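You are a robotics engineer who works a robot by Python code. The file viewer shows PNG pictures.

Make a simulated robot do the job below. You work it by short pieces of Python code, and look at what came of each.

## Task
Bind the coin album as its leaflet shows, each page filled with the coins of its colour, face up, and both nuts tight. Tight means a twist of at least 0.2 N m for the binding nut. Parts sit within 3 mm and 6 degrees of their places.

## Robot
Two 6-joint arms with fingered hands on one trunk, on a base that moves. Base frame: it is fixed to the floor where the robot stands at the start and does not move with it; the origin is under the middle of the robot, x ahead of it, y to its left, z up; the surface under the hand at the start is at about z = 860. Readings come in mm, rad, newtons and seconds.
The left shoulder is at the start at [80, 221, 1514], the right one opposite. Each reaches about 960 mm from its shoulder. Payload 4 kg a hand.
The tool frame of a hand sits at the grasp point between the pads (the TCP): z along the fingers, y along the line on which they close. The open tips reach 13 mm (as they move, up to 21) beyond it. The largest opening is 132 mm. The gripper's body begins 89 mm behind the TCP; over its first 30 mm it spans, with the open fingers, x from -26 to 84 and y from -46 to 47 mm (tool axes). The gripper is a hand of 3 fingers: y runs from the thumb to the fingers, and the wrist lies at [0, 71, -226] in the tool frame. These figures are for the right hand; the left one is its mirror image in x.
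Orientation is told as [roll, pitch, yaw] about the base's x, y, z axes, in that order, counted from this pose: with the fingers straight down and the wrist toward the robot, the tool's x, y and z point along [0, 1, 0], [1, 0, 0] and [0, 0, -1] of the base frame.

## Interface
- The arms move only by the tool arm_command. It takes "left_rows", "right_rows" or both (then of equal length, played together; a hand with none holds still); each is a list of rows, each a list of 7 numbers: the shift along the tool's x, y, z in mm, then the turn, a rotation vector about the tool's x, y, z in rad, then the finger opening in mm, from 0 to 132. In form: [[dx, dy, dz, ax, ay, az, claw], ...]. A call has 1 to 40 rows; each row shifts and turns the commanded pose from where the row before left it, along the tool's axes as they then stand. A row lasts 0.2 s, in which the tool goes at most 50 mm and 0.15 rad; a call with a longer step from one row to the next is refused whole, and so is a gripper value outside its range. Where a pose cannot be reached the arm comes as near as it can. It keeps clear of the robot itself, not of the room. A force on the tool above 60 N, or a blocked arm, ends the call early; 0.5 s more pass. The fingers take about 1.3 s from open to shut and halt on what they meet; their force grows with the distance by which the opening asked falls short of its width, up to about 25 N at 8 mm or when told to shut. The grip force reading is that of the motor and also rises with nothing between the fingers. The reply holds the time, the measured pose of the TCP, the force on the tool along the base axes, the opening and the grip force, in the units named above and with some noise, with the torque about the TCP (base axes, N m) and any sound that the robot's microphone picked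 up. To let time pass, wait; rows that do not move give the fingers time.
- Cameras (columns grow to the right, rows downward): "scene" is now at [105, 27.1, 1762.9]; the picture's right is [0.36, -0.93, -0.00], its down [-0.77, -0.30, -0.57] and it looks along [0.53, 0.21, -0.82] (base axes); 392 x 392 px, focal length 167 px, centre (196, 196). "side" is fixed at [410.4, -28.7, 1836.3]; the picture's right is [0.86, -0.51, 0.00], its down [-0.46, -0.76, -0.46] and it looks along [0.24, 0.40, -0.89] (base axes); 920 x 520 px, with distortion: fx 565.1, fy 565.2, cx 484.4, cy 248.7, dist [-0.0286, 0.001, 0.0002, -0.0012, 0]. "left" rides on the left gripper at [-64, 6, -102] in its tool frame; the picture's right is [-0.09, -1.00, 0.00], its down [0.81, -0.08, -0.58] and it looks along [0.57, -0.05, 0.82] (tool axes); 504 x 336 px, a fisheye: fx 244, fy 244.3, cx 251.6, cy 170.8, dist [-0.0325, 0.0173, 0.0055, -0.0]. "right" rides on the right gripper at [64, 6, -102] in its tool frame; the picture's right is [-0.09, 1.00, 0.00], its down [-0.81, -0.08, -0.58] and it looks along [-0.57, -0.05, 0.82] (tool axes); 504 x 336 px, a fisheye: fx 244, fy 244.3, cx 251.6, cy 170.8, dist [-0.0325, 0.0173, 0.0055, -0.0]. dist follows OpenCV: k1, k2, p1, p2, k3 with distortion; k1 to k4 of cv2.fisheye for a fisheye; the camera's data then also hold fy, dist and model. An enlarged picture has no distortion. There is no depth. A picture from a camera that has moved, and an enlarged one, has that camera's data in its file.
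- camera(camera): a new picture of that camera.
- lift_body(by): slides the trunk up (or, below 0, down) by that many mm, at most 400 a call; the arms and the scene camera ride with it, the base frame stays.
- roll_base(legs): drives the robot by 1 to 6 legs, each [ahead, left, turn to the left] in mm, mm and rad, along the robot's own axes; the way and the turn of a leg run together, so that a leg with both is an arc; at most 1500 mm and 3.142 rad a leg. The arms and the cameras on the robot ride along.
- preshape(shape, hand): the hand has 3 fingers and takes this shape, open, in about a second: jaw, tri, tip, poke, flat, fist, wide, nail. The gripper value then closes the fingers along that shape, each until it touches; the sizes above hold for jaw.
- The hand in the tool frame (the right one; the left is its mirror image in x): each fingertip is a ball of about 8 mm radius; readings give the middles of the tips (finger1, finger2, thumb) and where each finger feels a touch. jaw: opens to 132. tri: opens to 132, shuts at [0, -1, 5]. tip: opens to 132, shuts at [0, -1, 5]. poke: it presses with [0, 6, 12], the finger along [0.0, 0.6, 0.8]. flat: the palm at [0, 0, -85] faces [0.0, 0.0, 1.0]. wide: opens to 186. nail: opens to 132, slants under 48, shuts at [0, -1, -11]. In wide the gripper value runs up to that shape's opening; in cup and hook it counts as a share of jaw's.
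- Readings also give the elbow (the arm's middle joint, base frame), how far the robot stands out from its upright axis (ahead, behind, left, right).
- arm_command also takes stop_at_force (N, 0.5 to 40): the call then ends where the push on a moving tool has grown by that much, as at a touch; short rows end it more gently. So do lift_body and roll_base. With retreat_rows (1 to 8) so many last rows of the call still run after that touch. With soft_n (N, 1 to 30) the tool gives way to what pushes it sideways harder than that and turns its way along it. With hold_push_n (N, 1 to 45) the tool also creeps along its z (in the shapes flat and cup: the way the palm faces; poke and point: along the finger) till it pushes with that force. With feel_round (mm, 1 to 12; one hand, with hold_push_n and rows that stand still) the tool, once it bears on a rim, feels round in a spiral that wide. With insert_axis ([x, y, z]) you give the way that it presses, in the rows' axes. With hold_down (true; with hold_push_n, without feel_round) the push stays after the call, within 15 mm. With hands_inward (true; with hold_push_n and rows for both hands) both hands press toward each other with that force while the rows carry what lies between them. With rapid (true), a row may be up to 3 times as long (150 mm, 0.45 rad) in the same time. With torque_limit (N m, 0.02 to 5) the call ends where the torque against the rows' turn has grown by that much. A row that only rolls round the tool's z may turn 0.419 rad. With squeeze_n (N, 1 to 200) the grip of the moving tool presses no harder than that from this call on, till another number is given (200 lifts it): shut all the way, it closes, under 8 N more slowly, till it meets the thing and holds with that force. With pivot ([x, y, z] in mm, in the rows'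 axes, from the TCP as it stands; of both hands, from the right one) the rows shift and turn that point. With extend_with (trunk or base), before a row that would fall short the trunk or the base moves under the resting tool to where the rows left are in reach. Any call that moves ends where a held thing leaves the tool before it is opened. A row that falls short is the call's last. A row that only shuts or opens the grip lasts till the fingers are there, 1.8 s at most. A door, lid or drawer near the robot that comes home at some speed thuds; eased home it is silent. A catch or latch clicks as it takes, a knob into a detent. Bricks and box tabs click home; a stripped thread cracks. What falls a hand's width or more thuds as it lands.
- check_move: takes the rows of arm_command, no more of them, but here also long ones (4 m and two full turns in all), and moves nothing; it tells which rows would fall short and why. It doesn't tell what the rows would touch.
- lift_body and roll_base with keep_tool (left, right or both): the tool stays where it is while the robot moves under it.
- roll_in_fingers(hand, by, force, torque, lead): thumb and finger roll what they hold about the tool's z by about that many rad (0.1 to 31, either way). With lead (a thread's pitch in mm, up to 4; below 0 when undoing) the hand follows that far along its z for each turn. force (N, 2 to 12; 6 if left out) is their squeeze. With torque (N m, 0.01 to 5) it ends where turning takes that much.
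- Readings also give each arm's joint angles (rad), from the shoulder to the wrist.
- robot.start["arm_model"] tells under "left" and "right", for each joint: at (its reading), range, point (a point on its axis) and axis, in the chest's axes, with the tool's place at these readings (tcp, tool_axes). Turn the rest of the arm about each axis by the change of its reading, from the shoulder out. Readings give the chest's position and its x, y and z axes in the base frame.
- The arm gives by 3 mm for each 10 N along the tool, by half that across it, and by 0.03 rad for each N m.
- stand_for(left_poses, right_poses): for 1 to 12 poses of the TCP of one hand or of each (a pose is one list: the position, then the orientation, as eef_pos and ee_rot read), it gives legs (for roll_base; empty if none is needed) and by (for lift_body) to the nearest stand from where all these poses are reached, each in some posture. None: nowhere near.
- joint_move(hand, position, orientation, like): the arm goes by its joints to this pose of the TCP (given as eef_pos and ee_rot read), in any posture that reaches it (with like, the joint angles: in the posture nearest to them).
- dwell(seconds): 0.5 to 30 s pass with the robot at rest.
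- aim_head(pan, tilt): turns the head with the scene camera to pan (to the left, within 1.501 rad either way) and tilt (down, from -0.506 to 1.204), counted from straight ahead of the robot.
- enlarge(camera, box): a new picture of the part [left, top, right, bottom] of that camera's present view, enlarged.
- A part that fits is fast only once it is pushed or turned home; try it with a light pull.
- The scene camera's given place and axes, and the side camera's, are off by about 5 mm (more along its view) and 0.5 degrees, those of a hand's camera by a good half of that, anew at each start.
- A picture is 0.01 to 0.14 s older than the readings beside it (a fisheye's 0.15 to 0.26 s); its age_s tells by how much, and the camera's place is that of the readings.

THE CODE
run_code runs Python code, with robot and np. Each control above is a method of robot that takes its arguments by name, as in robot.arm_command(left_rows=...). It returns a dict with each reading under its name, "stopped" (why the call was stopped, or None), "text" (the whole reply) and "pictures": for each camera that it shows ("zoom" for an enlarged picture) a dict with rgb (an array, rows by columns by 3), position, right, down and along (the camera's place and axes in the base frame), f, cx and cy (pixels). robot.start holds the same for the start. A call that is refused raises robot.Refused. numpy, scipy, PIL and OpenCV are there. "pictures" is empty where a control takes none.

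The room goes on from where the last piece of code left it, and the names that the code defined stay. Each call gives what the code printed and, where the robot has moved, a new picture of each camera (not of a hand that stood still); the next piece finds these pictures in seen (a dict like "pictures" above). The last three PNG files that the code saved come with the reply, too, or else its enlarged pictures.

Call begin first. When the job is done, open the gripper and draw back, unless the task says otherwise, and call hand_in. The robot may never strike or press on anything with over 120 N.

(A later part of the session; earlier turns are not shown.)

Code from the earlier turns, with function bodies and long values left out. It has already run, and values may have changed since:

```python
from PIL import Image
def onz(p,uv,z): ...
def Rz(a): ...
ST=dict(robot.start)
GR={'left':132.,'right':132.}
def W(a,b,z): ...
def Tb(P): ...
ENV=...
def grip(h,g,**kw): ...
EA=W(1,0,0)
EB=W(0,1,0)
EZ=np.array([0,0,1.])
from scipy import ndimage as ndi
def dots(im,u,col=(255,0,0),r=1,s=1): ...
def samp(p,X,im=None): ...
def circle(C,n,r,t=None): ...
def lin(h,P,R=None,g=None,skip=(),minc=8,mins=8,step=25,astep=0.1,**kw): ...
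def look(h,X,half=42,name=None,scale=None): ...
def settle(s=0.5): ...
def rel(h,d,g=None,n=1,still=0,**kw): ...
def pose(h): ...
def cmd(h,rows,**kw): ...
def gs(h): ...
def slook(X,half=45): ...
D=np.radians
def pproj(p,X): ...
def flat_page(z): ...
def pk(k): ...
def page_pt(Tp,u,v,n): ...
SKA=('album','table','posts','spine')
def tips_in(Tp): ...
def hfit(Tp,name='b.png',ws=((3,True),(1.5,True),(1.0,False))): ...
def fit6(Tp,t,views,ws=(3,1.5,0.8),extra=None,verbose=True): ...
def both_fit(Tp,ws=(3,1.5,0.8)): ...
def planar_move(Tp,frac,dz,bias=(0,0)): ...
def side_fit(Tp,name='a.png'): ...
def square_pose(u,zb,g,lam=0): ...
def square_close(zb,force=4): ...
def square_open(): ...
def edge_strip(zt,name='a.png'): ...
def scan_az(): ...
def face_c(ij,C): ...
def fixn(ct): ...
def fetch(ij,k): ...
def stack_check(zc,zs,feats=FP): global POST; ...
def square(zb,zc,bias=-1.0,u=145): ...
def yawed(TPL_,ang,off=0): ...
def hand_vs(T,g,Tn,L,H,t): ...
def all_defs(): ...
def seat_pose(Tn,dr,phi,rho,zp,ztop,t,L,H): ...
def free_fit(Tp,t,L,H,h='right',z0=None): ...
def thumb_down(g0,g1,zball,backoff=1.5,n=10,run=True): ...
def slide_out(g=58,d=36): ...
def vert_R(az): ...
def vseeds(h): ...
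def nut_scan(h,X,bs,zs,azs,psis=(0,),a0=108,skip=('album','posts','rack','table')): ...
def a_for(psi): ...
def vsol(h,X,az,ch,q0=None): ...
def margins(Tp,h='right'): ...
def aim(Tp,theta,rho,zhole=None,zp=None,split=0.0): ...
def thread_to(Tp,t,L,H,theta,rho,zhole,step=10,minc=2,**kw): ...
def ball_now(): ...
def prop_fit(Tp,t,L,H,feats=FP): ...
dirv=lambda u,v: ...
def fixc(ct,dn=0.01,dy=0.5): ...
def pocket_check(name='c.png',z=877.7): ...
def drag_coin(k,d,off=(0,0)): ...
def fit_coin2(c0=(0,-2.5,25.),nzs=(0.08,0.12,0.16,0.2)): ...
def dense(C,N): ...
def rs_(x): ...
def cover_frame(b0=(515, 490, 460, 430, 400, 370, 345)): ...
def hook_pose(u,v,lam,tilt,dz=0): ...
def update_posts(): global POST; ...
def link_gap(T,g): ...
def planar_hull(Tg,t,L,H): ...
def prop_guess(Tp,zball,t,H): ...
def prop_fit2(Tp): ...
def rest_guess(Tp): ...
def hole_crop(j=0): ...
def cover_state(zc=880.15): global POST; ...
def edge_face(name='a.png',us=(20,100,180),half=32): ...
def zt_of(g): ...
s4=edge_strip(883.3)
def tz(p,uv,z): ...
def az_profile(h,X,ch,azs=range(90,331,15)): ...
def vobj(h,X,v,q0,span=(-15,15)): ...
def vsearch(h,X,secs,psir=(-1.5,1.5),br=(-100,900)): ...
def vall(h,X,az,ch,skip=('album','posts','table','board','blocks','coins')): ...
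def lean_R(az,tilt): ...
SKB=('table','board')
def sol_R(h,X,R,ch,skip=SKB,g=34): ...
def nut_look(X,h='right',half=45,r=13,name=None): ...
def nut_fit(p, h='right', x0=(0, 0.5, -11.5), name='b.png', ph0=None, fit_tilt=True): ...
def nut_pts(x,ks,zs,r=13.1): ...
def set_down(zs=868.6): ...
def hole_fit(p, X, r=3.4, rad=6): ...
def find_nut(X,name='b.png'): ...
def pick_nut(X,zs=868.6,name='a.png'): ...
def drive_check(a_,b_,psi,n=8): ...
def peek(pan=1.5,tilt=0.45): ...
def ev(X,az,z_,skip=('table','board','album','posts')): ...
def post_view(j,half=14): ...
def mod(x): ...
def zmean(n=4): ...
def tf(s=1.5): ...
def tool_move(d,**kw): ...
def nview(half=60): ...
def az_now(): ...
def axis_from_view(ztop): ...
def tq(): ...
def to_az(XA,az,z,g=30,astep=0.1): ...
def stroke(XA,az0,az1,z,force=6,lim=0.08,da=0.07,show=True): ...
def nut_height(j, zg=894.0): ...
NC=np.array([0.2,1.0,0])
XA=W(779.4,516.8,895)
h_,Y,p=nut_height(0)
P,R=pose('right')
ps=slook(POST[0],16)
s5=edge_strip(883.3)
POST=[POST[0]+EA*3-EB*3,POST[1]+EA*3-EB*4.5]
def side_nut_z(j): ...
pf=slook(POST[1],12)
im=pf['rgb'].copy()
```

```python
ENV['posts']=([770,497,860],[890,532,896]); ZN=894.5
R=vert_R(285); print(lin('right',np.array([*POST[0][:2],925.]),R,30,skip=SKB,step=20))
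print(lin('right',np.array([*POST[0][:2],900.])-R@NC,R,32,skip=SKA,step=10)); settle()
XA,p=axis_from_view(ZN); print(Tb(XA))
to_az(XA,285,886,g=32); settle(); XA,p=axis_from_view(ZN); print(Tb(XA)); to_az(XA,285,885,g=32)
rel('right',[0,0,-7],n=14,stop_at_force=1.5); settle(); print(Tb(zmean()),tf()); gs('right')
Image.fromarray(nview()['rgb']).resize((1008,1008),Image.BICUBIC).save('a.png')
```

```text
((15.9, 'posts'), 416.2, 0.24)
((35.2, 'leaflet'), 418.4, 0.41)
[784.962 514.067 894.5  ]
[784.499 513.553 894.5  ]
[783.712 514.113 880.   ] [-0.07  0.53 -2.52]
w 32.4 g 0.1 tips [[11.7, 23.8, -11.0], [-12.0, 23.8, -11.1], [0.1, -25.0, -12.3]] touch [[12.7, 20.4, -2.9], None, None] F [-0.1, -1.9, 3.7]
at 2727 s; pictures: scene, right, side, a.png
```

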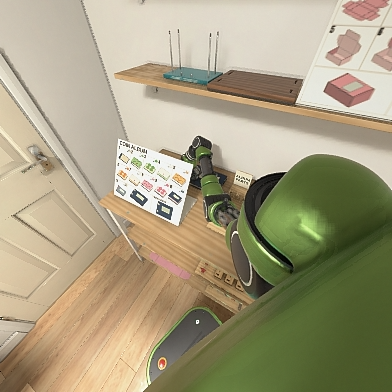

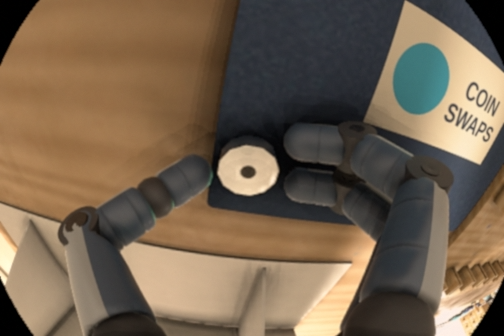

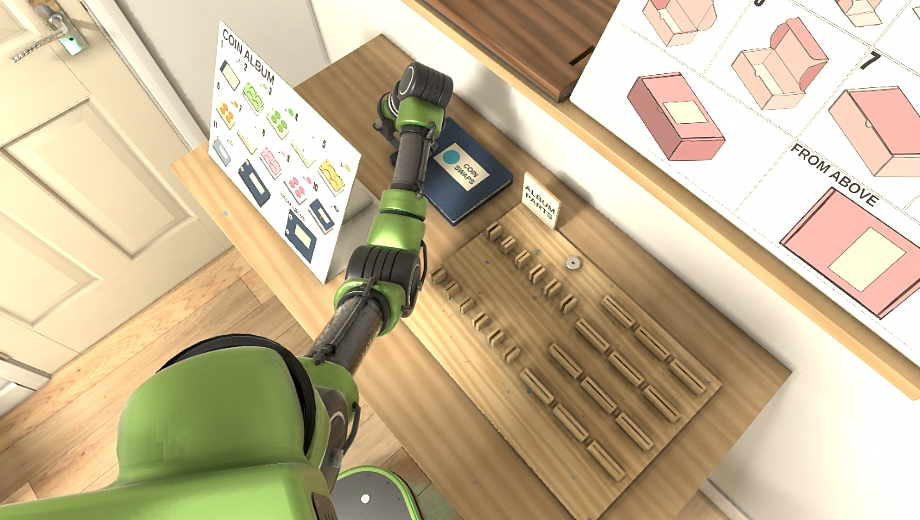

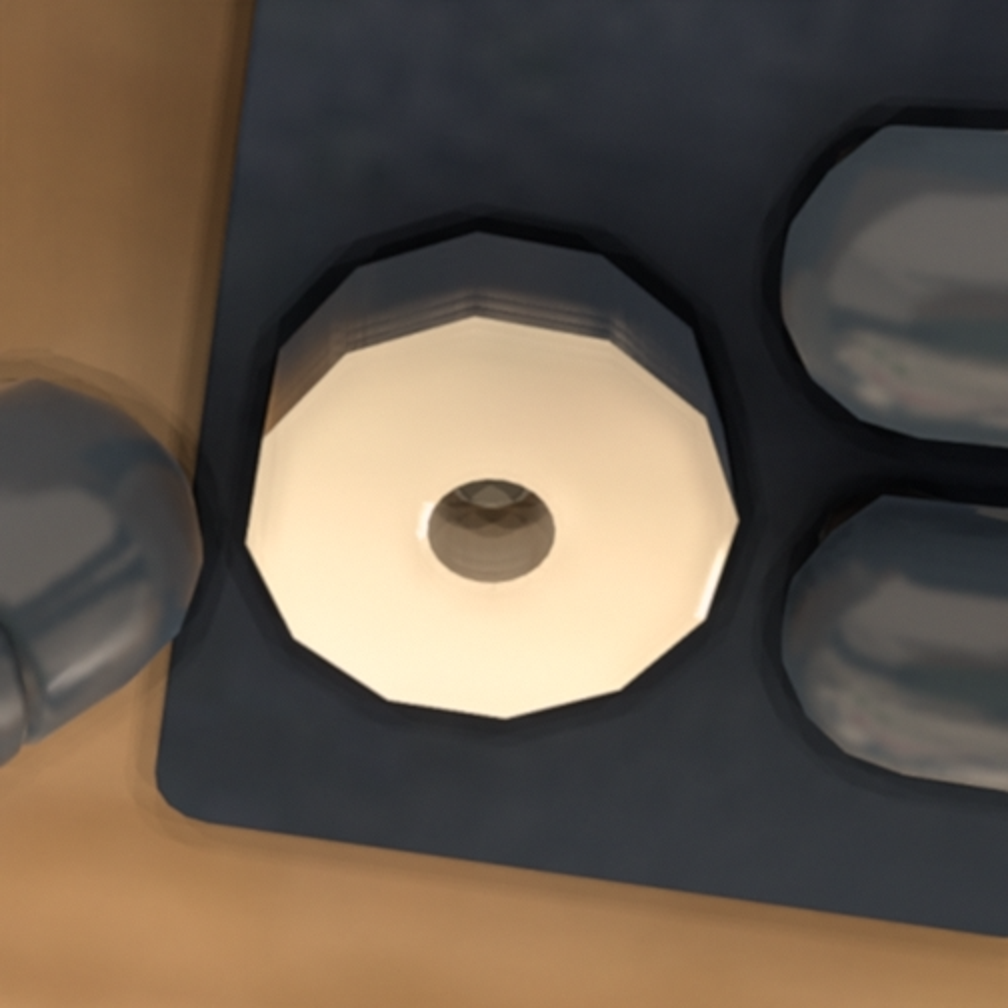

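```python
rel('right',[0,0,1.5]); settle()
XH=W(784.5,514.6,894)
def run_down(n,az0,az1,z,force=5,lim=0.08,home=None,g0=14.5):
    global XA,ZN
    for i in range(n):
        Y,p=axis_from_view(ZN); XA=0.5*Y+0.3*XA+0.2*XH; print(Tb(Y)[:2].round(1),end=' ')
        st=stroke(XA,az0,az1,z,force,lim)
        if st: return st
        ZN-=(az0-az1)/360; settle()
XA=XH.copy(); run_down(10,286,253,881.3)
h_,Y,p=nut_height(0); print(h_,ZN); Image.fromarray(p['rgb']).resize((1008,1008),Image.BICUBIC).save('a.png')
```

```text
[785.  514.3] az 253.4 F [ 0.42 -0.73 -0.01] T [-0.03 -0.05 -0.04] w 9.3 z 881.5 [-7.2, -7.1, -12.1] []
[784.9 515.3] az 252.9 F [ 0.49 -0.36  0.2 ] T [ 0.01  0.01 -0.09] w 13.6 z 880.8 [-10.4, -10.4, -13.0] []
[784.9 514.8] az 252.9 F [-0.19 -1.06 -0.1 ] T [-0.02  0.01 -0.02] w 15.5 z 881.7 [-10.9, -11.1, -12.3] []
[784.  513.8] az 253.1 F [1.88 0.31 0.  ] T [-0.01 -0.07 -0.07] w 11.4 z 882.4 [-8.9, -7.5, -12.7] []
[784.8 513.8] az 252.7 F [1.82 1.82 0.52] T [ 0.04 -0.06 -0.03] w 7.9 z 880.3 [-11.9, -9.7, -12.6] []
[780.7 513.1] az 253.3 F [ 0.24  2.41 -0.09] T [ 0.05 -0.   -0.04] w 14.5 z 882.5 [None, -10.8, -13.6] []
[777.6 517.5] az 252.9 F [-0.12 -0.15 -1.09] T [-0.05  0.01 -0.01] w 10.4 z 880.4 [-10.2, -9.7, -12.3] []
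[779.6 519. ] az 252.8 F [-0.11  0.95 -0.11] T [-0.03  0.03 -0.05] w 17.4 z 881.6 [-8.0, -10.6, -12.7] []
[780.2 521.7] az 253.3 F [ 0.13 -0.34 -2.97] T [ 0.02 -0.    0.01] w 11.4 z 880.3 [-9.1, -8.4, -12.2] []
[782.5 522. ] az 253.3 F [ 0.74 -1.43 -0.23] T [ 0.02 -0.01 -0.01] w 14.1 z 881.9 [-10.4, -7.7, -11.7] []
11.02 893.583333333333
at 2810 s; pictures: scene, right, side, a.png
```

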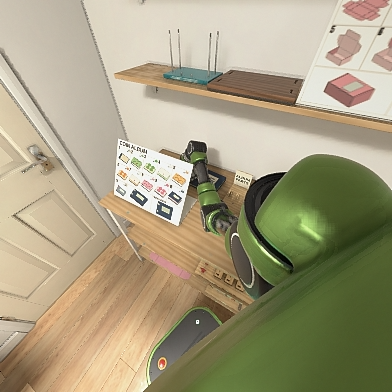

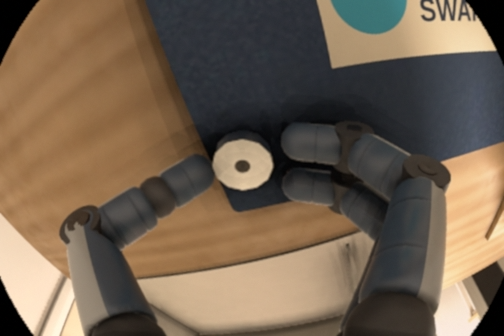

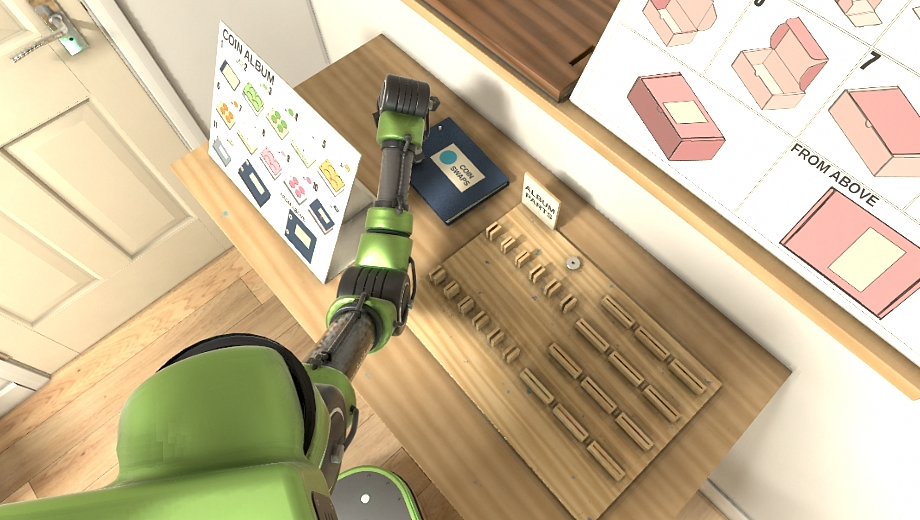

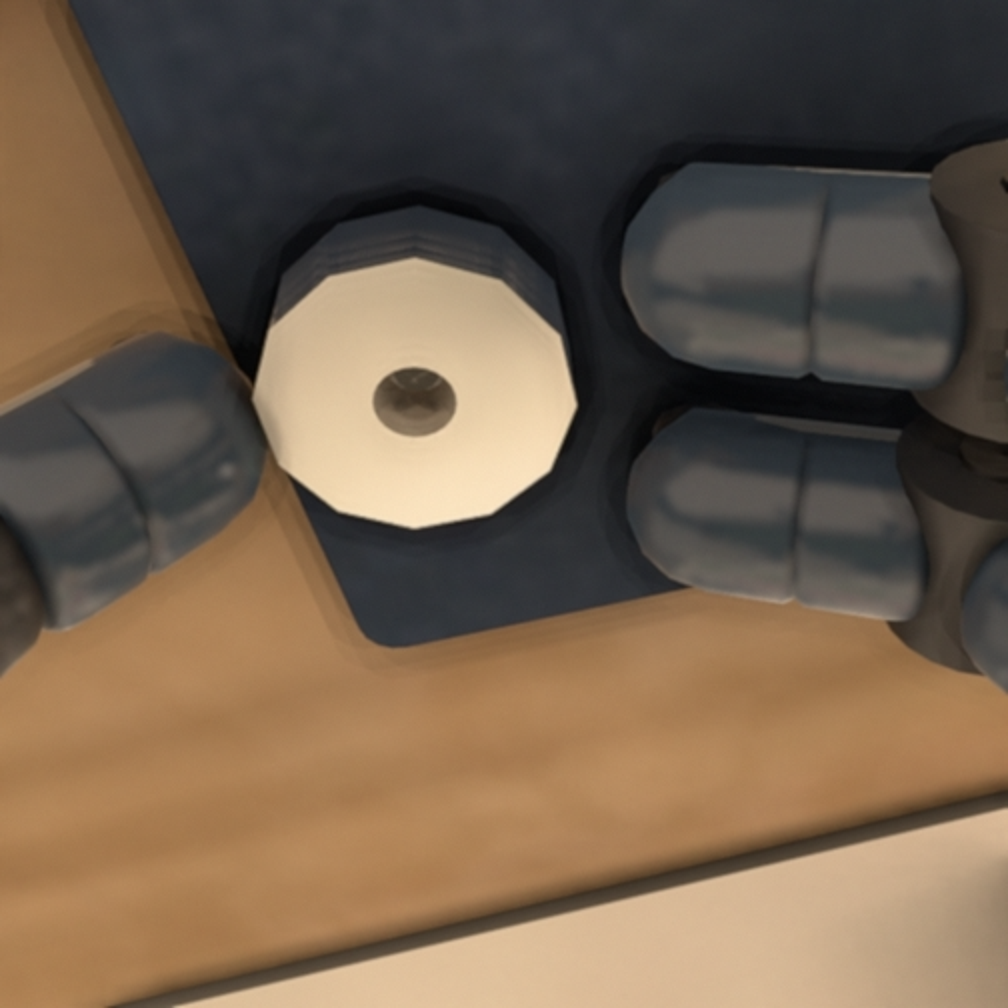

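```python
Y,p=axis_from_view(ZN); print(Tb(Y)); XA=Y.copy()
grip('right',34); to_az(XA,286,882,g=34); settle(); Y,p=axis_from_view(ZN); print(Tb(Y)); XA=(XA+Y)/2; to_az(XA,286,881.3,g=31); settle(); print(tf(),ST['right_eef_pos'][2]); gs('right')
ims=[nview()['rgb']]
cmd('right',[[0,0,0,0,0,0,0]]*2,squeeze_n=5); gs('right'); print(tf()); gs('right'); ims.append(nview()['rgb'])
r=cmd('right',[[0,0,0,0,0,0.064,0]]*9,torque_limit=0.08,pivot=[*map(float,NC)]); gs('right'); print(tf(),tq()); gs('right'); ims.append(nview()['rgb'])
Image.fromarray(np.hstack(ims)).save('a.png')
```

```text
[784.57  522.685 893.583]
[784.721 522.489 893.583]
[-0.02  0.02 -0.11] 880.9
w 31.7 g 0.0 tips [[12.2, 23.8, -11.0], [-12.6, 22.9, -11.1], [0.4, -24.6, -11.9]] touch None F [0.5, -0.1, -0.7]
w 19.7 g 3.6 tips [[12.5, 16.4, -12.0], [-11.6, 15.5, -10.4], [0.4, -18.6, -13.0]] touch [[7.6, 12.2, -10.2], [-7.4, 11.1, -11.3], [2.3, -11.0, -13.2]] F [0.9, -0.6, -0.5]
[-0.1   0.75  0.13]
w 19.3 g 5.2 tips [[12.5, 16.4, -12.0], [-11.6, 15.5, -10.4], [0.4, -18.6, -13.0]] touch [[7.7, 11.6, -10.9], [-8.0, 11.2, -10.6], [1.8, -11.7, -12.8]] F [0.0, -0.2, 0.0]
w 18.2 g 4.9 tips [[12.0, 15.7, -10.6], [-11.8, 17.4, -11.6], [0.5, -17.5, -13.4]] touch [[7.3, 11.2, -10.6], [-6.9, 11.5, -10.6], [0.0, -10.0, -13.3]] F [1.6, -1.4, 0.5]
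[ 1.44  1.23 -0.01] [ 0.04 -0.   -0.03]
w 18.2 g 4.6 tips [[12.0, 15.7, -10.6], [-11.8, 17.4, -11.6], [0.5, -17.5, -13.4]] touch [[6.9, 12.5, -10.5], [-6.9, 11.7, -10.5], [0.0, -10.5, -12.3]] F [1.1, -1.6, -0.2]
at 2822 s; pictures: scene, right, side, a.png
```

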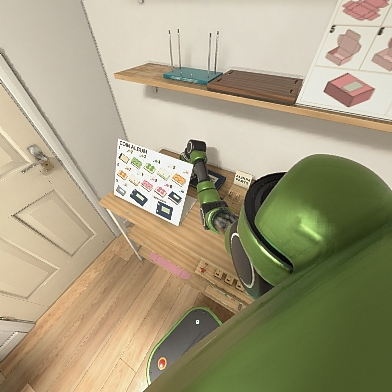

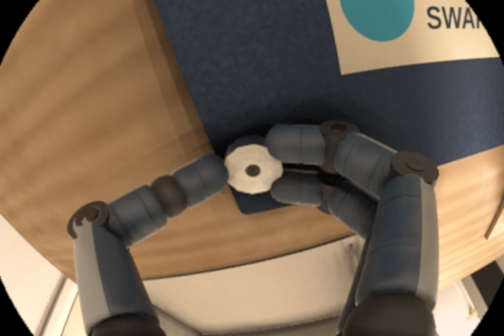

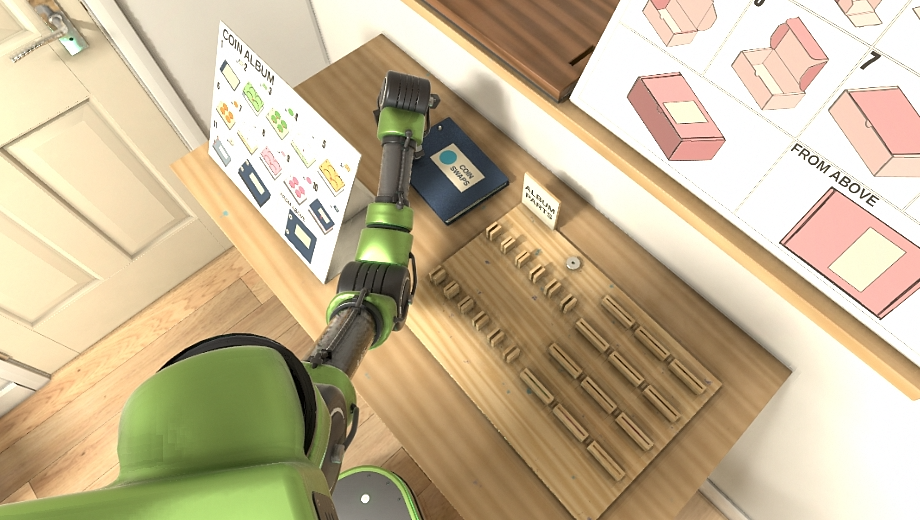

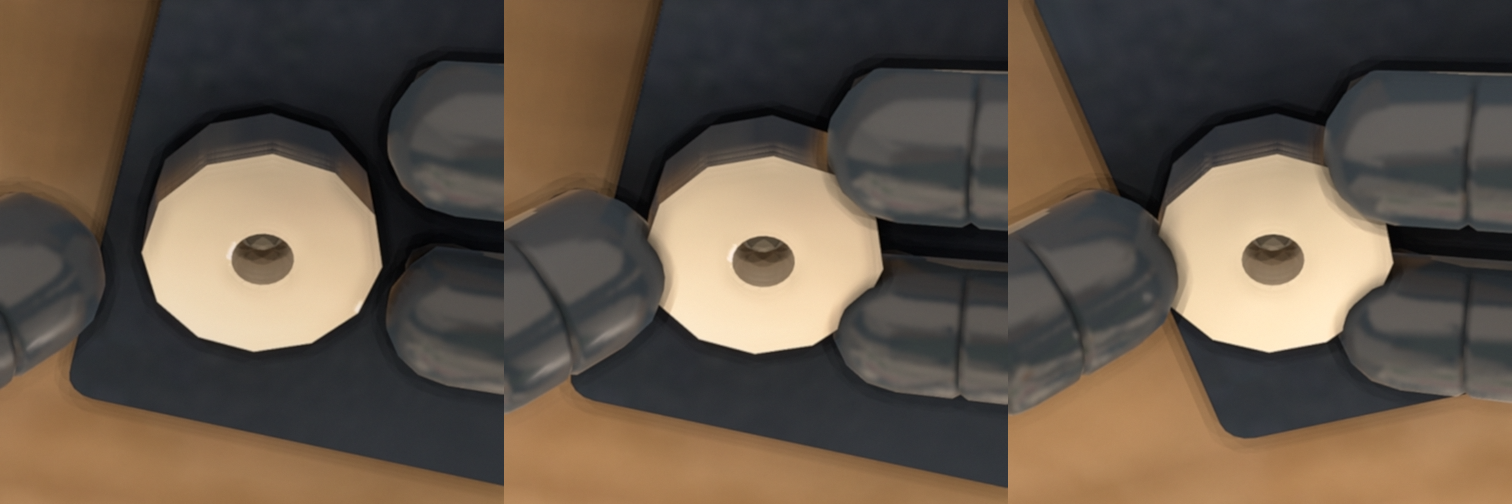

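```python
def stroke(XA,az0,az1,z,force=5,lim=0.08,da=0.07,show=True,gc=0):
    to_az(XA,az0,z,g=31); settle(); cmd('right',[[0,0,0,0,0,0,gc]]*2,squeeze_n=force); settle(1.5); w0=ST['right_width']
    an=D(az0-az1); n=int(np.ceil(an/da))
    r=cmd('right',[[0,0,0,0,0,an/n,gc]]*n,torque_limit=lim,pivot=[*map(float,NC)])
    st=r['stopped']; F=tf(0.5); T=tq(); w=ST['right_width']; tc=ST.get('right_touch')
    if show: print('az',az_now(),'F',F,'T',T,'w',w0,w,'z',ST['right_eef_pos'][2],[None if t is None else t[2] for t in (tc or [])],[l for l in r['text'].split('\n') if 'sound' in l or 'heard' in l])
    cmd('right',[[0,0,0,0,0,0,31]]*2)
    return st
cmd('right',[[0,0,0,0,0,0,31]]*2); settle(); ZN-=0.09
XH=W(784.6,521.5,894); XA=XH.copy()
run_down(10,286,253,881.3)
h_,Y,p=nut_height(0); print(h_,ZN); Image.fromarray(p['rgb']).resize((1008,1008),Image.BICUBIC).save('a.png')
```

```text
[784.8 521.8] az 253.0 F [ 1.01 -1.08  0.51] T [-0.03 -0.03  0.  ] w 12.6 12.1 z 880.9 [-9.5, -11.7, -12.2] []
[786.4 521.3] az 253.4 F [ 1.5  -1.63  0.05] T [-0.03 -0.02 -0.08] w 17.0 17.5 z 882.5 [-10.6, -8.1, -11.7] []
[786.8 522.3] az 253.0 F [ 1.06 -0.18 -0.11] T [-0.02 -0.02 -0.06] w 7.7 7.7 z 881.4 [-9.7, -7.2, -12.6] []
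[783.5 519. ] az 252.9 F [0.94 1.41 0.25] T [ 0.02  0.02 -0.04] w 14.5 13.6 z 881.2 [-10.5, -11.0, -12.2] []
[784.9 519.3] STOPPED stopped in row 4 (right hand): the torque grew by the amount asked; the commanded pose is now the measured one
az 273.9 F [ 0.93 -1.15  0.3 ] T [-0.06 -0.02 -0.06] w 8.0 7.7 z 882.2 [-10.0, -9.1, -12.7] []
10.77 893.1266666666662
at 2875 s; pictures: scene, right, side, a.png
```

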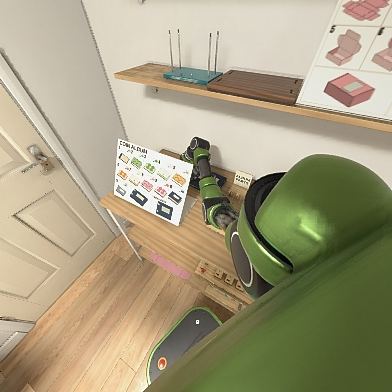

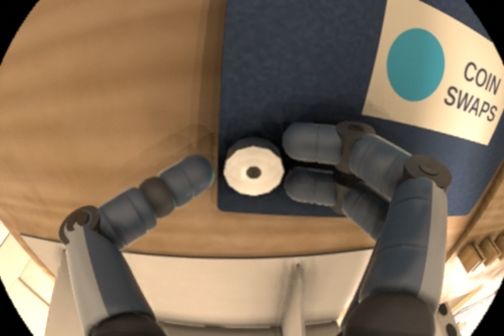

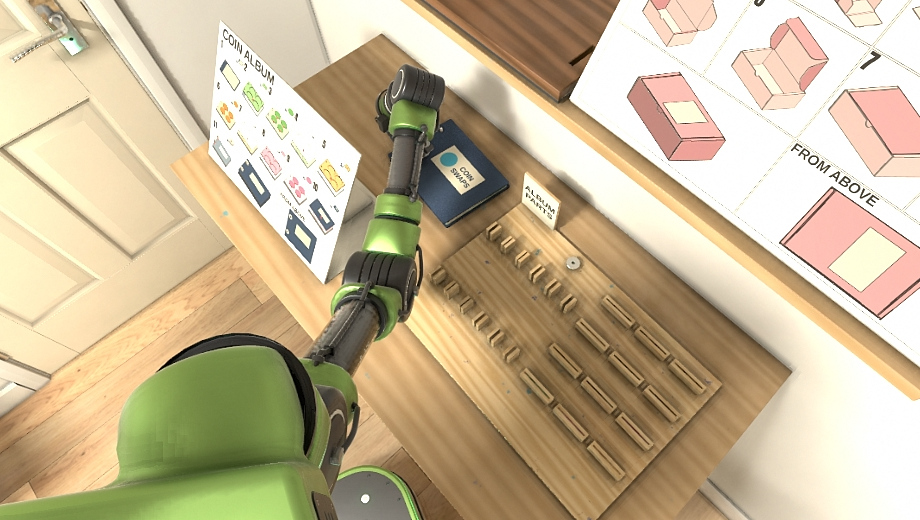

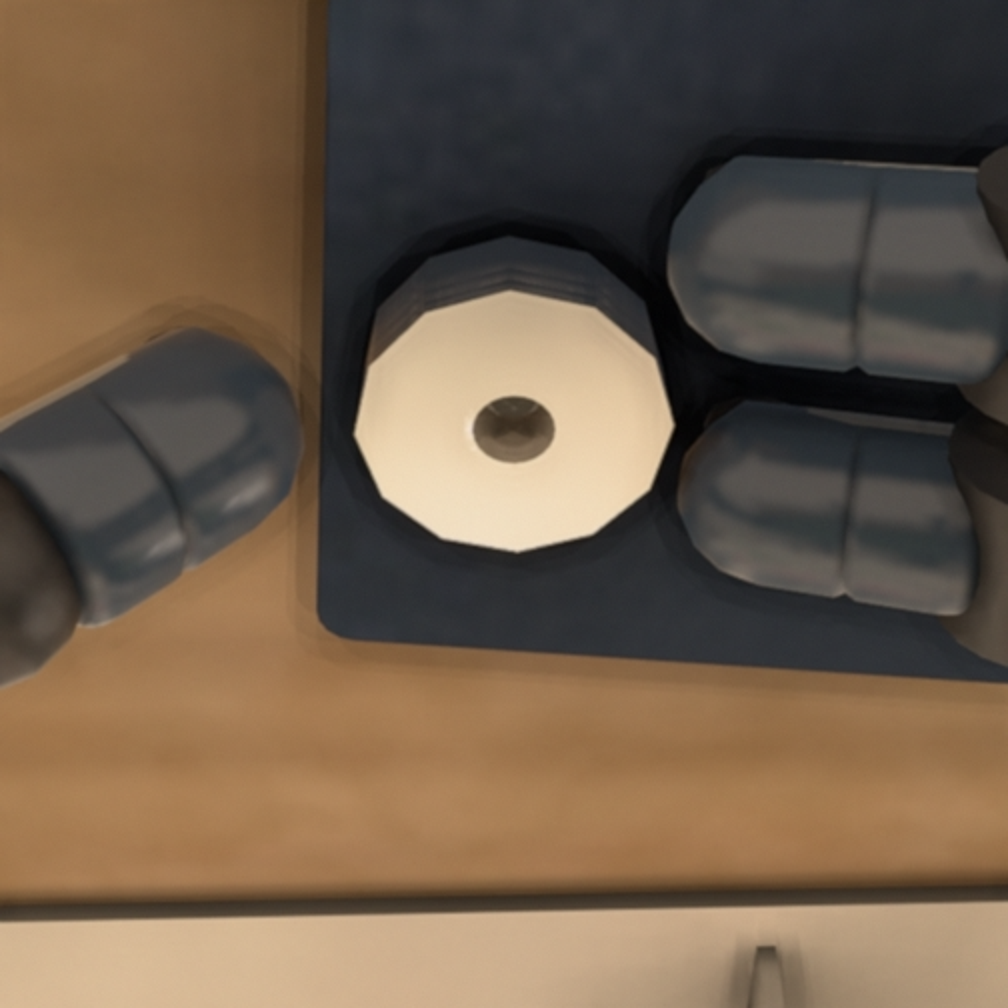

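```python
ims=[]
for i in range(4):
    Y,p=axis_from_view(ZN); XA=Y.copy(); to_az(XA,286 if i%2 else 280,881.3,g=31); settle(); print('open',tf(0.5),ST['right_eef_pos'][2]); a=nview()['rgb']
    cmd('right',[[0,0,0,0,0,0,0]]*2,squeeze_n=5); gs('right'); print(tf()); gs('right'); ims.append(np.vstack([a,nview()['rgb']])); w=ST['right_width']
    cmd('right',[[0,0,0,0,0,0,31]]*2); settle()
    if w<13: break
Image.fromarray(np.hstack(ims)).save('a.png')
```

```text
open [ 0.62  0.38 -0.16] 881.3
w 15.4 g 3.0 tips [[11.0, 20.2, -11.9], [-12.1, 7.5, -11.6], [-0.1, -15.9, -12.2]] touch [[11.2, 14.2, -12.2], None, [2.1, -9.7, -12.8]] F [-1.9, 0.1, 0.3]
[-0.48 -0.35  0.08]
w 14.5 g 3.5 tips [[11.7, 18.9, -11.2], [-12.1, 7.5, -11.6], [-0.1, -15.9, -12.2]] touch [[10.8, 14.2, -11.5], None, [1.3, -10.1, -13.2]] F [-0.1, -0.2, 0.7]
open [-0.45  0.33 -0.03] 881.8
w 16.5 g 3.2 tips [[11.9, 15.7, -10.4], [-12.4, 13.5, -11.5], [-0.4, -18.7, -11.9]] touch [[8.5, 11.8, -10.3], None, [-1.7, -12.3, -11.5]] F [1.0, 0.5, 0.0]
[0.11 0.36 0.09]
w 16.3 g 3.7 tips [[11.5, 15.7, -11.0], [-12.4, 13.5, -11.5], [-0.4, -18.7, -11.9]] touch [[7.5, 11.2, -10.9], None, [-1.2, -11.4, -11.7]] F [1.6, -0.8, 0.2]
open [0.1  0.11 0.02] 881.0
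w 14.0 g 3.3 tips [[12.3, 16.3, -11.2], [-12.2, 10.4, -9.7], [-0.2, -17.4, -11.9]] touch [None, [-8.1, 6.4, -6.7], None] F [-0.2, -2.2, 0.8]
[-1.33  0.66 -0.01]
w 12.0 g 3.6 tips [[12.7, 14.2, -10.3], [-12.0, 10.1, -11.3], [0.6, -16.2, -13.6]] touch [[8.4, 10.1, -10.8], [-8.3, 5.3, -8.2], [-0.2, -10.8, -13.6]] F [-0.1, -1.4, 0.8]
at 2895 s; pictures: scene, right, side, a.png
```

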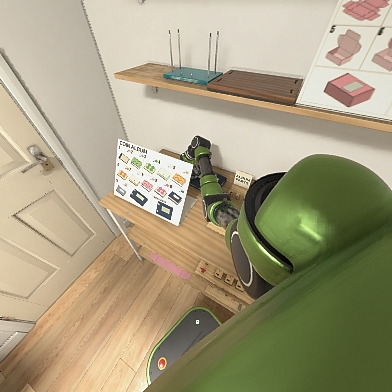

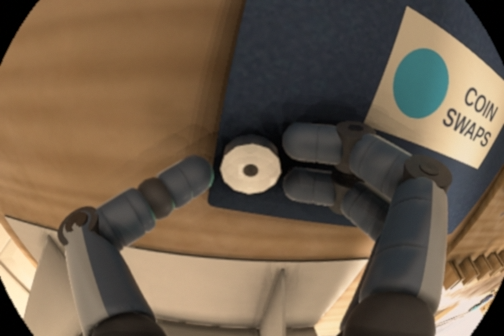

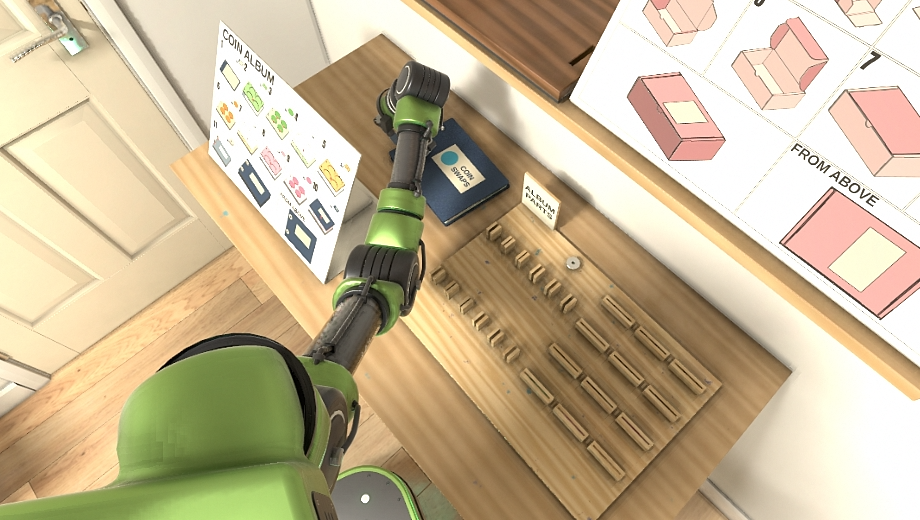

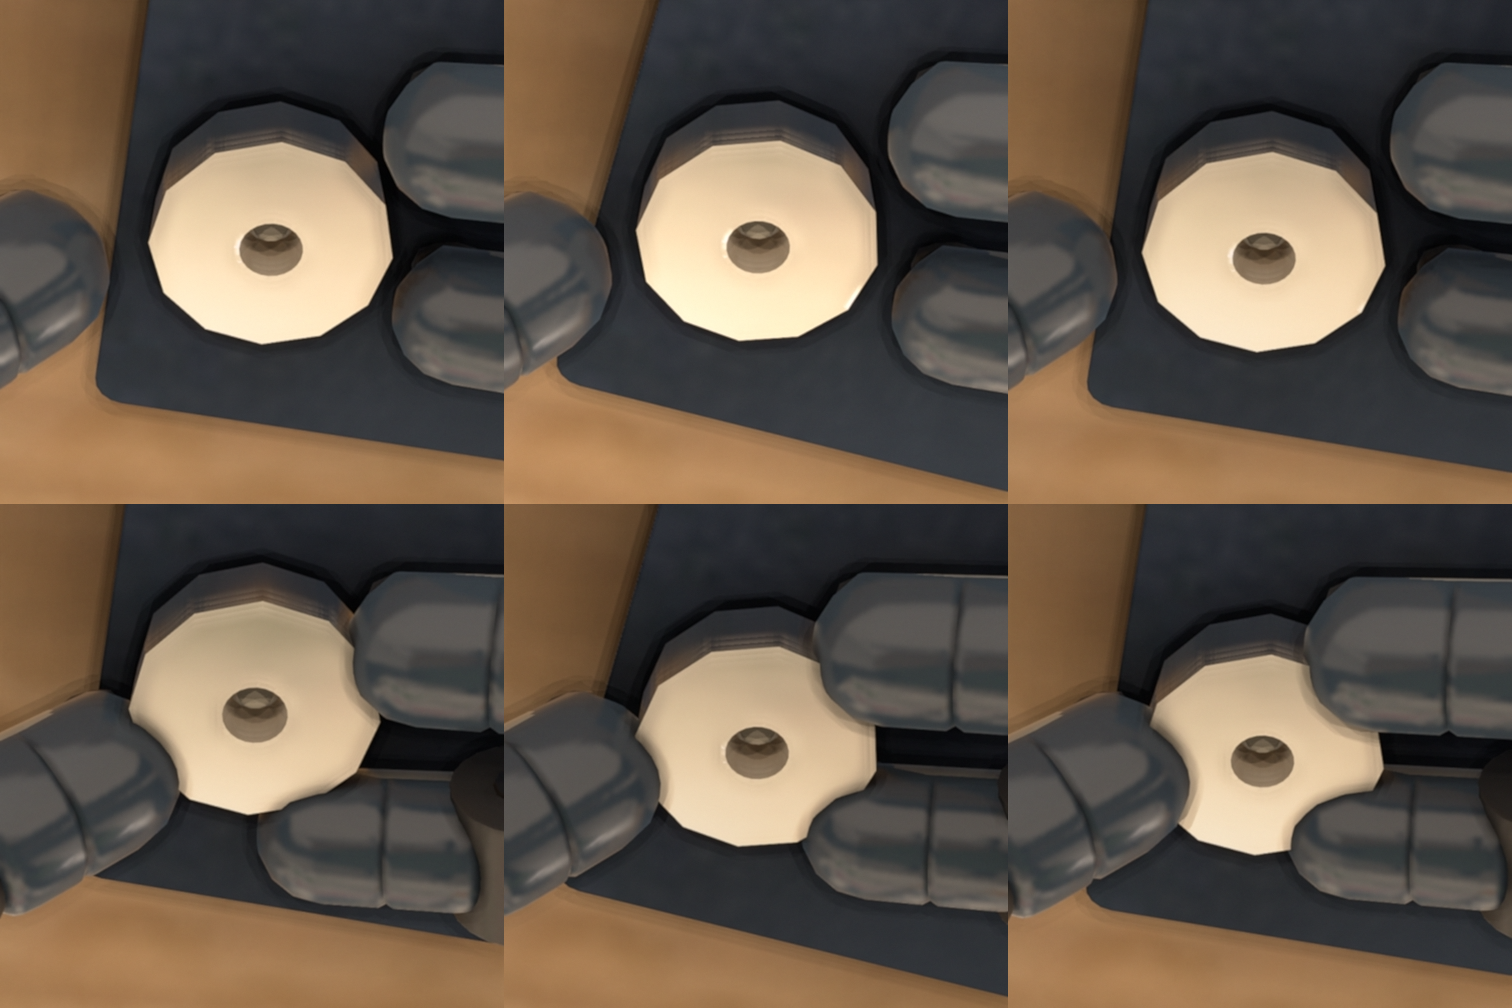

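```python
def run_down(n,az0,az1,z,force=8,lim=0.08,gc=18):
    global XA,ZN
    for i in range(n):
        Y,p=axis_from_view(ZN); XA=0.6*Y+0.3*XA+0.1*XH; print(Tb(Y)[:2].round(1),end=' ')
        st=stroke(XA,az0,az1,z,force,lim,gc=gc)
        if st: return st
        ZN-=(az0-az1)/360; settle()
Y,p=axis_from_view(ZN); XA=Y.copy(); XH=Y.copy()
run_down(8,288,255,881.3)
h_,Y,p=nut_height(0); print(h_,ZN); Image.fromarray(p['rgb']).resize((1008,1008),Image.BICUBIC).save('a.png')
s5=edge_strip(883.3); Image.fromarray(np.vstack([s4,s5])).save('c.png')
```

```text
[788.1 520.7] az 254.8 F [ 0.57  0.48 -0.2 ] T [-0.02 -0.01 -0.04] w 19.1 17.8 z 880.8 [-11.1, -10.7, -12.6] []
[787.1 518.9] az 255.2 F [ 1.4   1.12 -0.01] T [-0.02 -0.03 -0.01] w 18.8 17.8 z 882.2 [-11.0, -8.0, -12.4] []
[787.3 520.9] STOPPED stopped in row 4 (right hand): the torque grew by the amount asked; the commanded pose is now the measured one
az 279.5 F [ 0.86  0.8  -0.47] T [-0.   -0.02 -0.02] w 18.1 18.2 z 881.3 [None, None, -12.3] []
11.12 892.9433333333328
at 2922 s; pictures: scene, side, a.png, c.png
```

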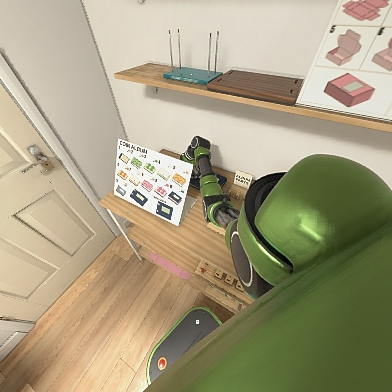

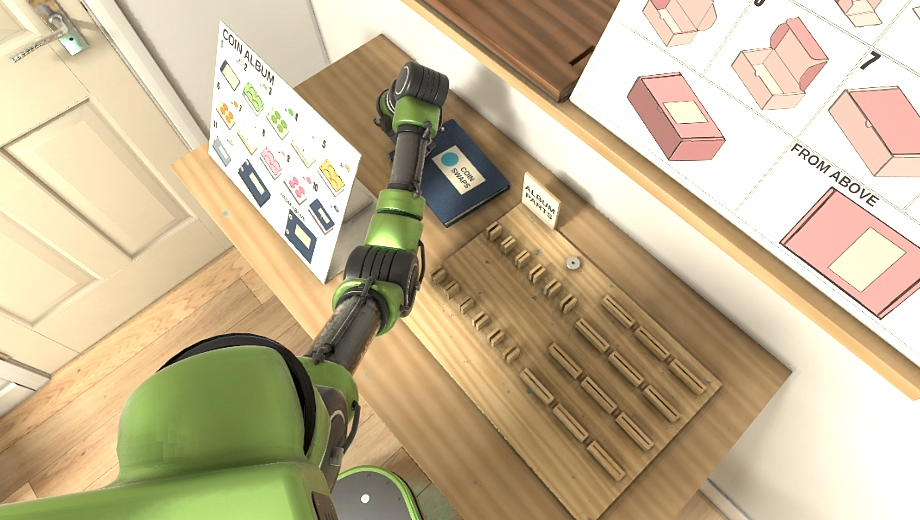

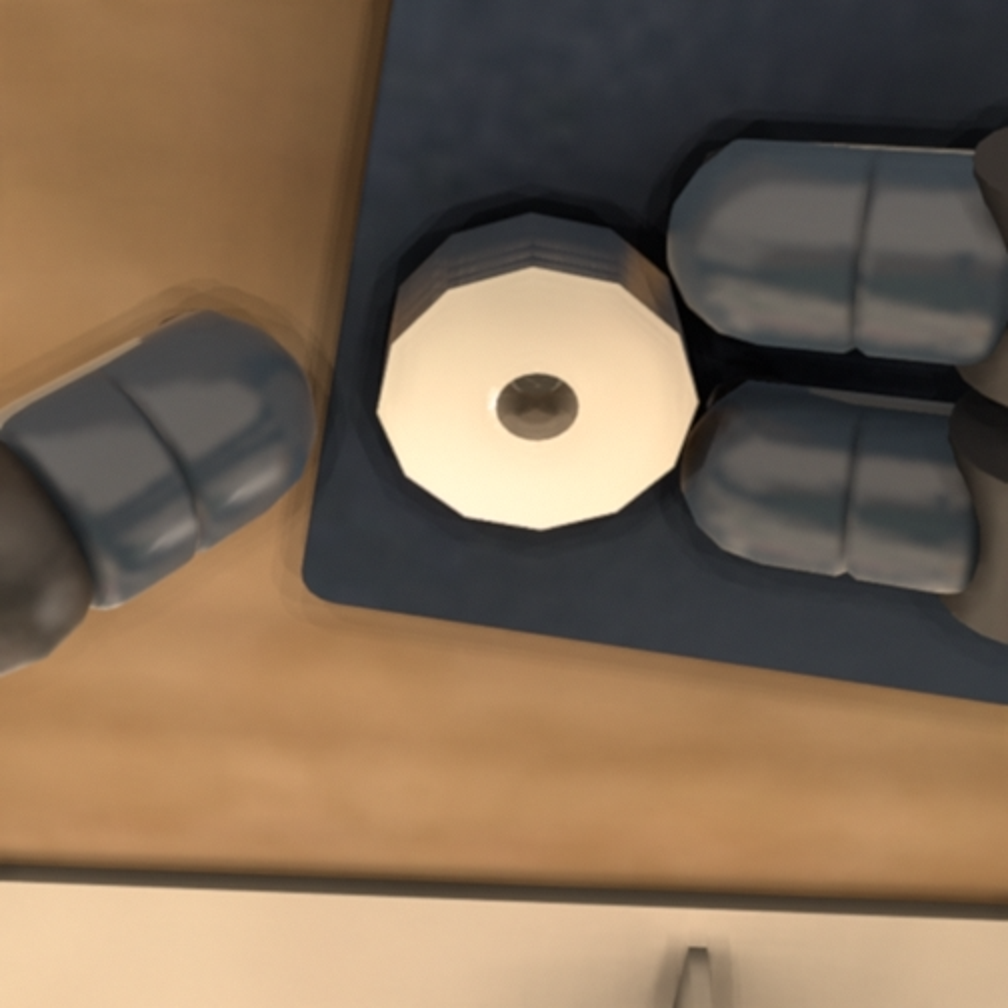

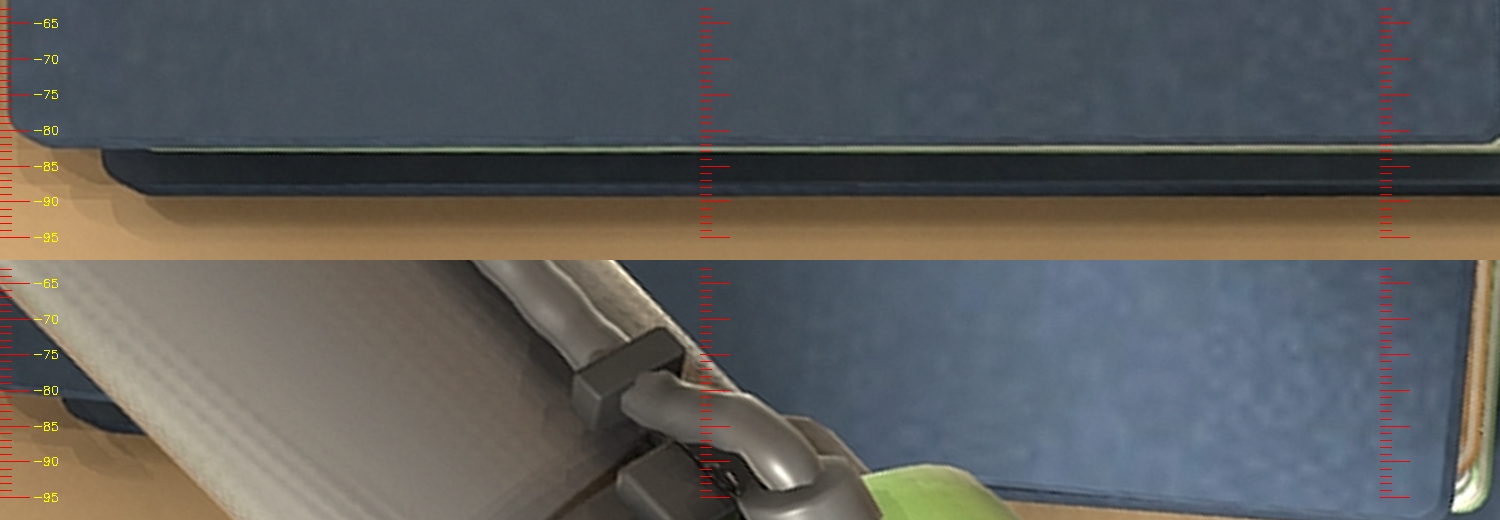

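```python
def aside():
    P,R=pose('right'); print(lin('right',[*P[:2],928],None,GR['right'],skip=SKA,step=10))
    print(lin('right',W(770,240,935),vert_R(250),GR['right'],skip=SKB,step=20)); settle()
aside()
w=Rz(D(-4.3))@(POST[1]-POST[0]); POST=[W(787.3,522.0,889.4),W(787.3,522.0,889.4)+w]
pf=slook((POST[0]+POST[1])/2,35); im=pf['rgb'].copy()
for j in(0,1): dots(im,pproj(pf,circle(POST[j],EZ,2.1)[::3]),(0,0,255))
Image.fromarray(im).save('b.png'); Image.fromarray(edge_strip(883.3)).save('c.png')
```

```text
((29.6, 'leaflet'), 417.6, 0.43)
((19.6, 'posts'), 413.1, 0.19)
at 2928 s; pictures: scene, right, side, b.png, c.png
```

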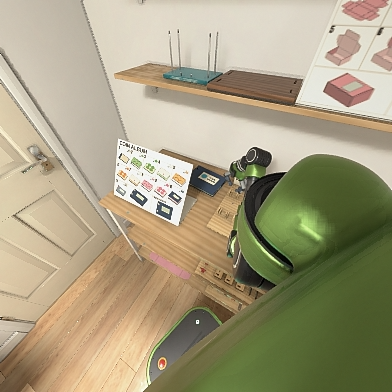

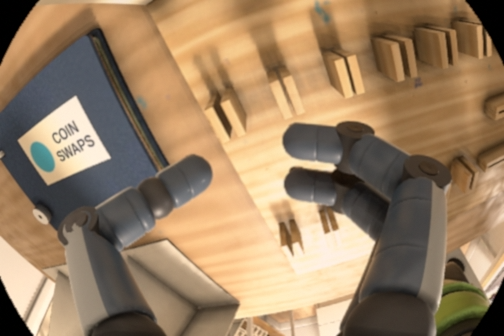

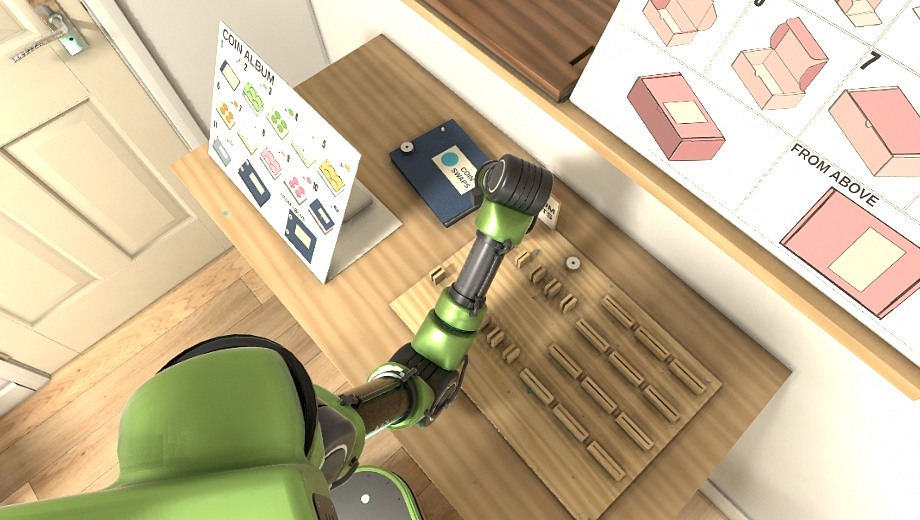

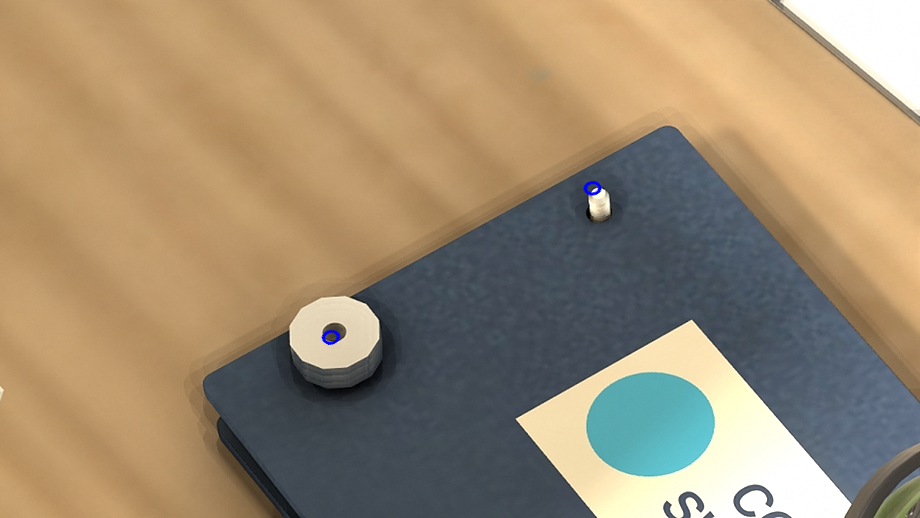

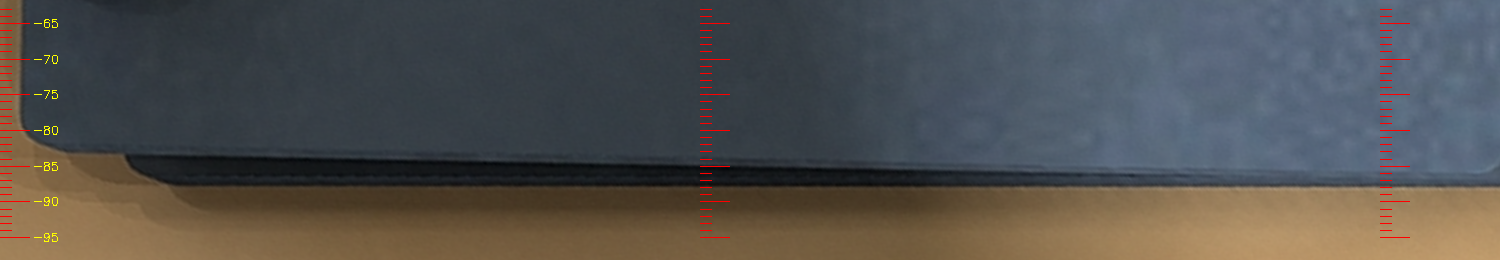

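```python
Xf=onz(pf,np.array([598,193.]),889.4)[0]; POST=[POST[0]+Xf-POST[1],Xf]
update_posts(); update_posts(); side_nut_z(0)
ZC=882.9
def cover_top(show=None):
    # outline of the front cover's top from the side camera: hinge edge and far edge are true silhouettes
    Tf=flat_page(ZC); p=slook(page_pt(Tf,100,0,0),62); out={}
    def prof(pts,ds,sg):
        g=np.log(samp(p,pts)[...,0]+8).mean(0); d=ndi.gaussian_filter1d(g,4,order=1)*sg; return ds[np.nanargmax(d[8:-8])+8]
    ds=np.arange(76,88,0.05); us=np.arange(40,200,10.); far=[prof(np.array([[page_pt(Tf,u+du,d,0) for d in ds] for du in(-2,0,2)]),ds,1) for u in us]
    ds=np.arange(-10,2,0.05); vs=np.array([-72,-20,-10,0,10,20,65,72.]); hin=[prof(np.array([[page_pt(Tf,d,v+dv,0) for d in ds] for dv in(-2,0,2)]),ds,-1) for v in vs]
    k=np.polyfit(us,far,1); k2=np.polyfit(vs,hin,1)
    print('far edge offset: at holes %.2f, middle %.2f, fore %.2f; turn %.2f deg (rms %.2f) | hinge offset %.2f turn %.2f'%(*(np.polyval(k,[12,100.4,205])-81.5),np.degrees(k[0]),np.std(far-np.polyval(k,us)),k2[1]+4.1,-np.degrees(k2[0])))
cover_top(); Image.fromarray(edge_strip(ZC)).save('c.png')
```

```text
edge at u=12: -81.47 slope -0.0008 0.02
[[787.2, 519.5, 889.4], [876.8, 508.2, 889.4]] yaw -7.16
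edge at u=12: -81.39 slope -0.0000 0.02
edge at u=12: -81.39 slope -0.0000 0.02
[[787.2, 519.5, 889.4], [876.8, 508.2, 889.4]] yaw -7.17
edge at u=12: -81.39 slope -0.0000 0.02
nut top z 894.18 off line 0.01
far edge offset: at holes -2.90, middle -1.38, fore 0.42; turn 0.99 deg (rms 2.70) | hinge offset 0.60 turn -1.04
at 2928 s; pictures: c.png
```

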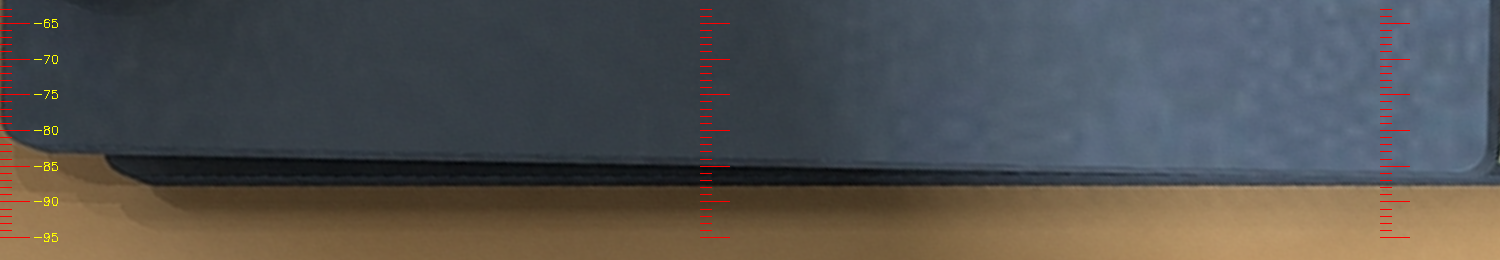

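```python
Tf=flat_page(872)
ph=look('right',page_pt(Tf,201,0,0),105); Image.fromarray(ph['rgb']).resize((1008,1008),Image.BICUBIC).save('b.png')
print(lin('right',W(800,130,925),vert_R(240),GR['right'],skip=SKB,step=20)); settle()
pe=slook(page_pt(Tf,201,0,0),30); Image.fromarray(pe['rgb']).resize((1610,907),Image.BICUBIC).save('a.png')
cover_top()
ps=slook(POST[0],11); Image.fromarray(ps['rgb']).save('c.png')
```

```text
((17.9, 'blocks'), 413.6, 0.19)
far edge offset: at holes -1.28, middle -2.64, fore -4.24; turn -0.88 deg (rms 0.06) | hinge offset 0.60 turn -1.04
at 2930 s; pictures: scene, right, side, b.png, a.png, c.png
```

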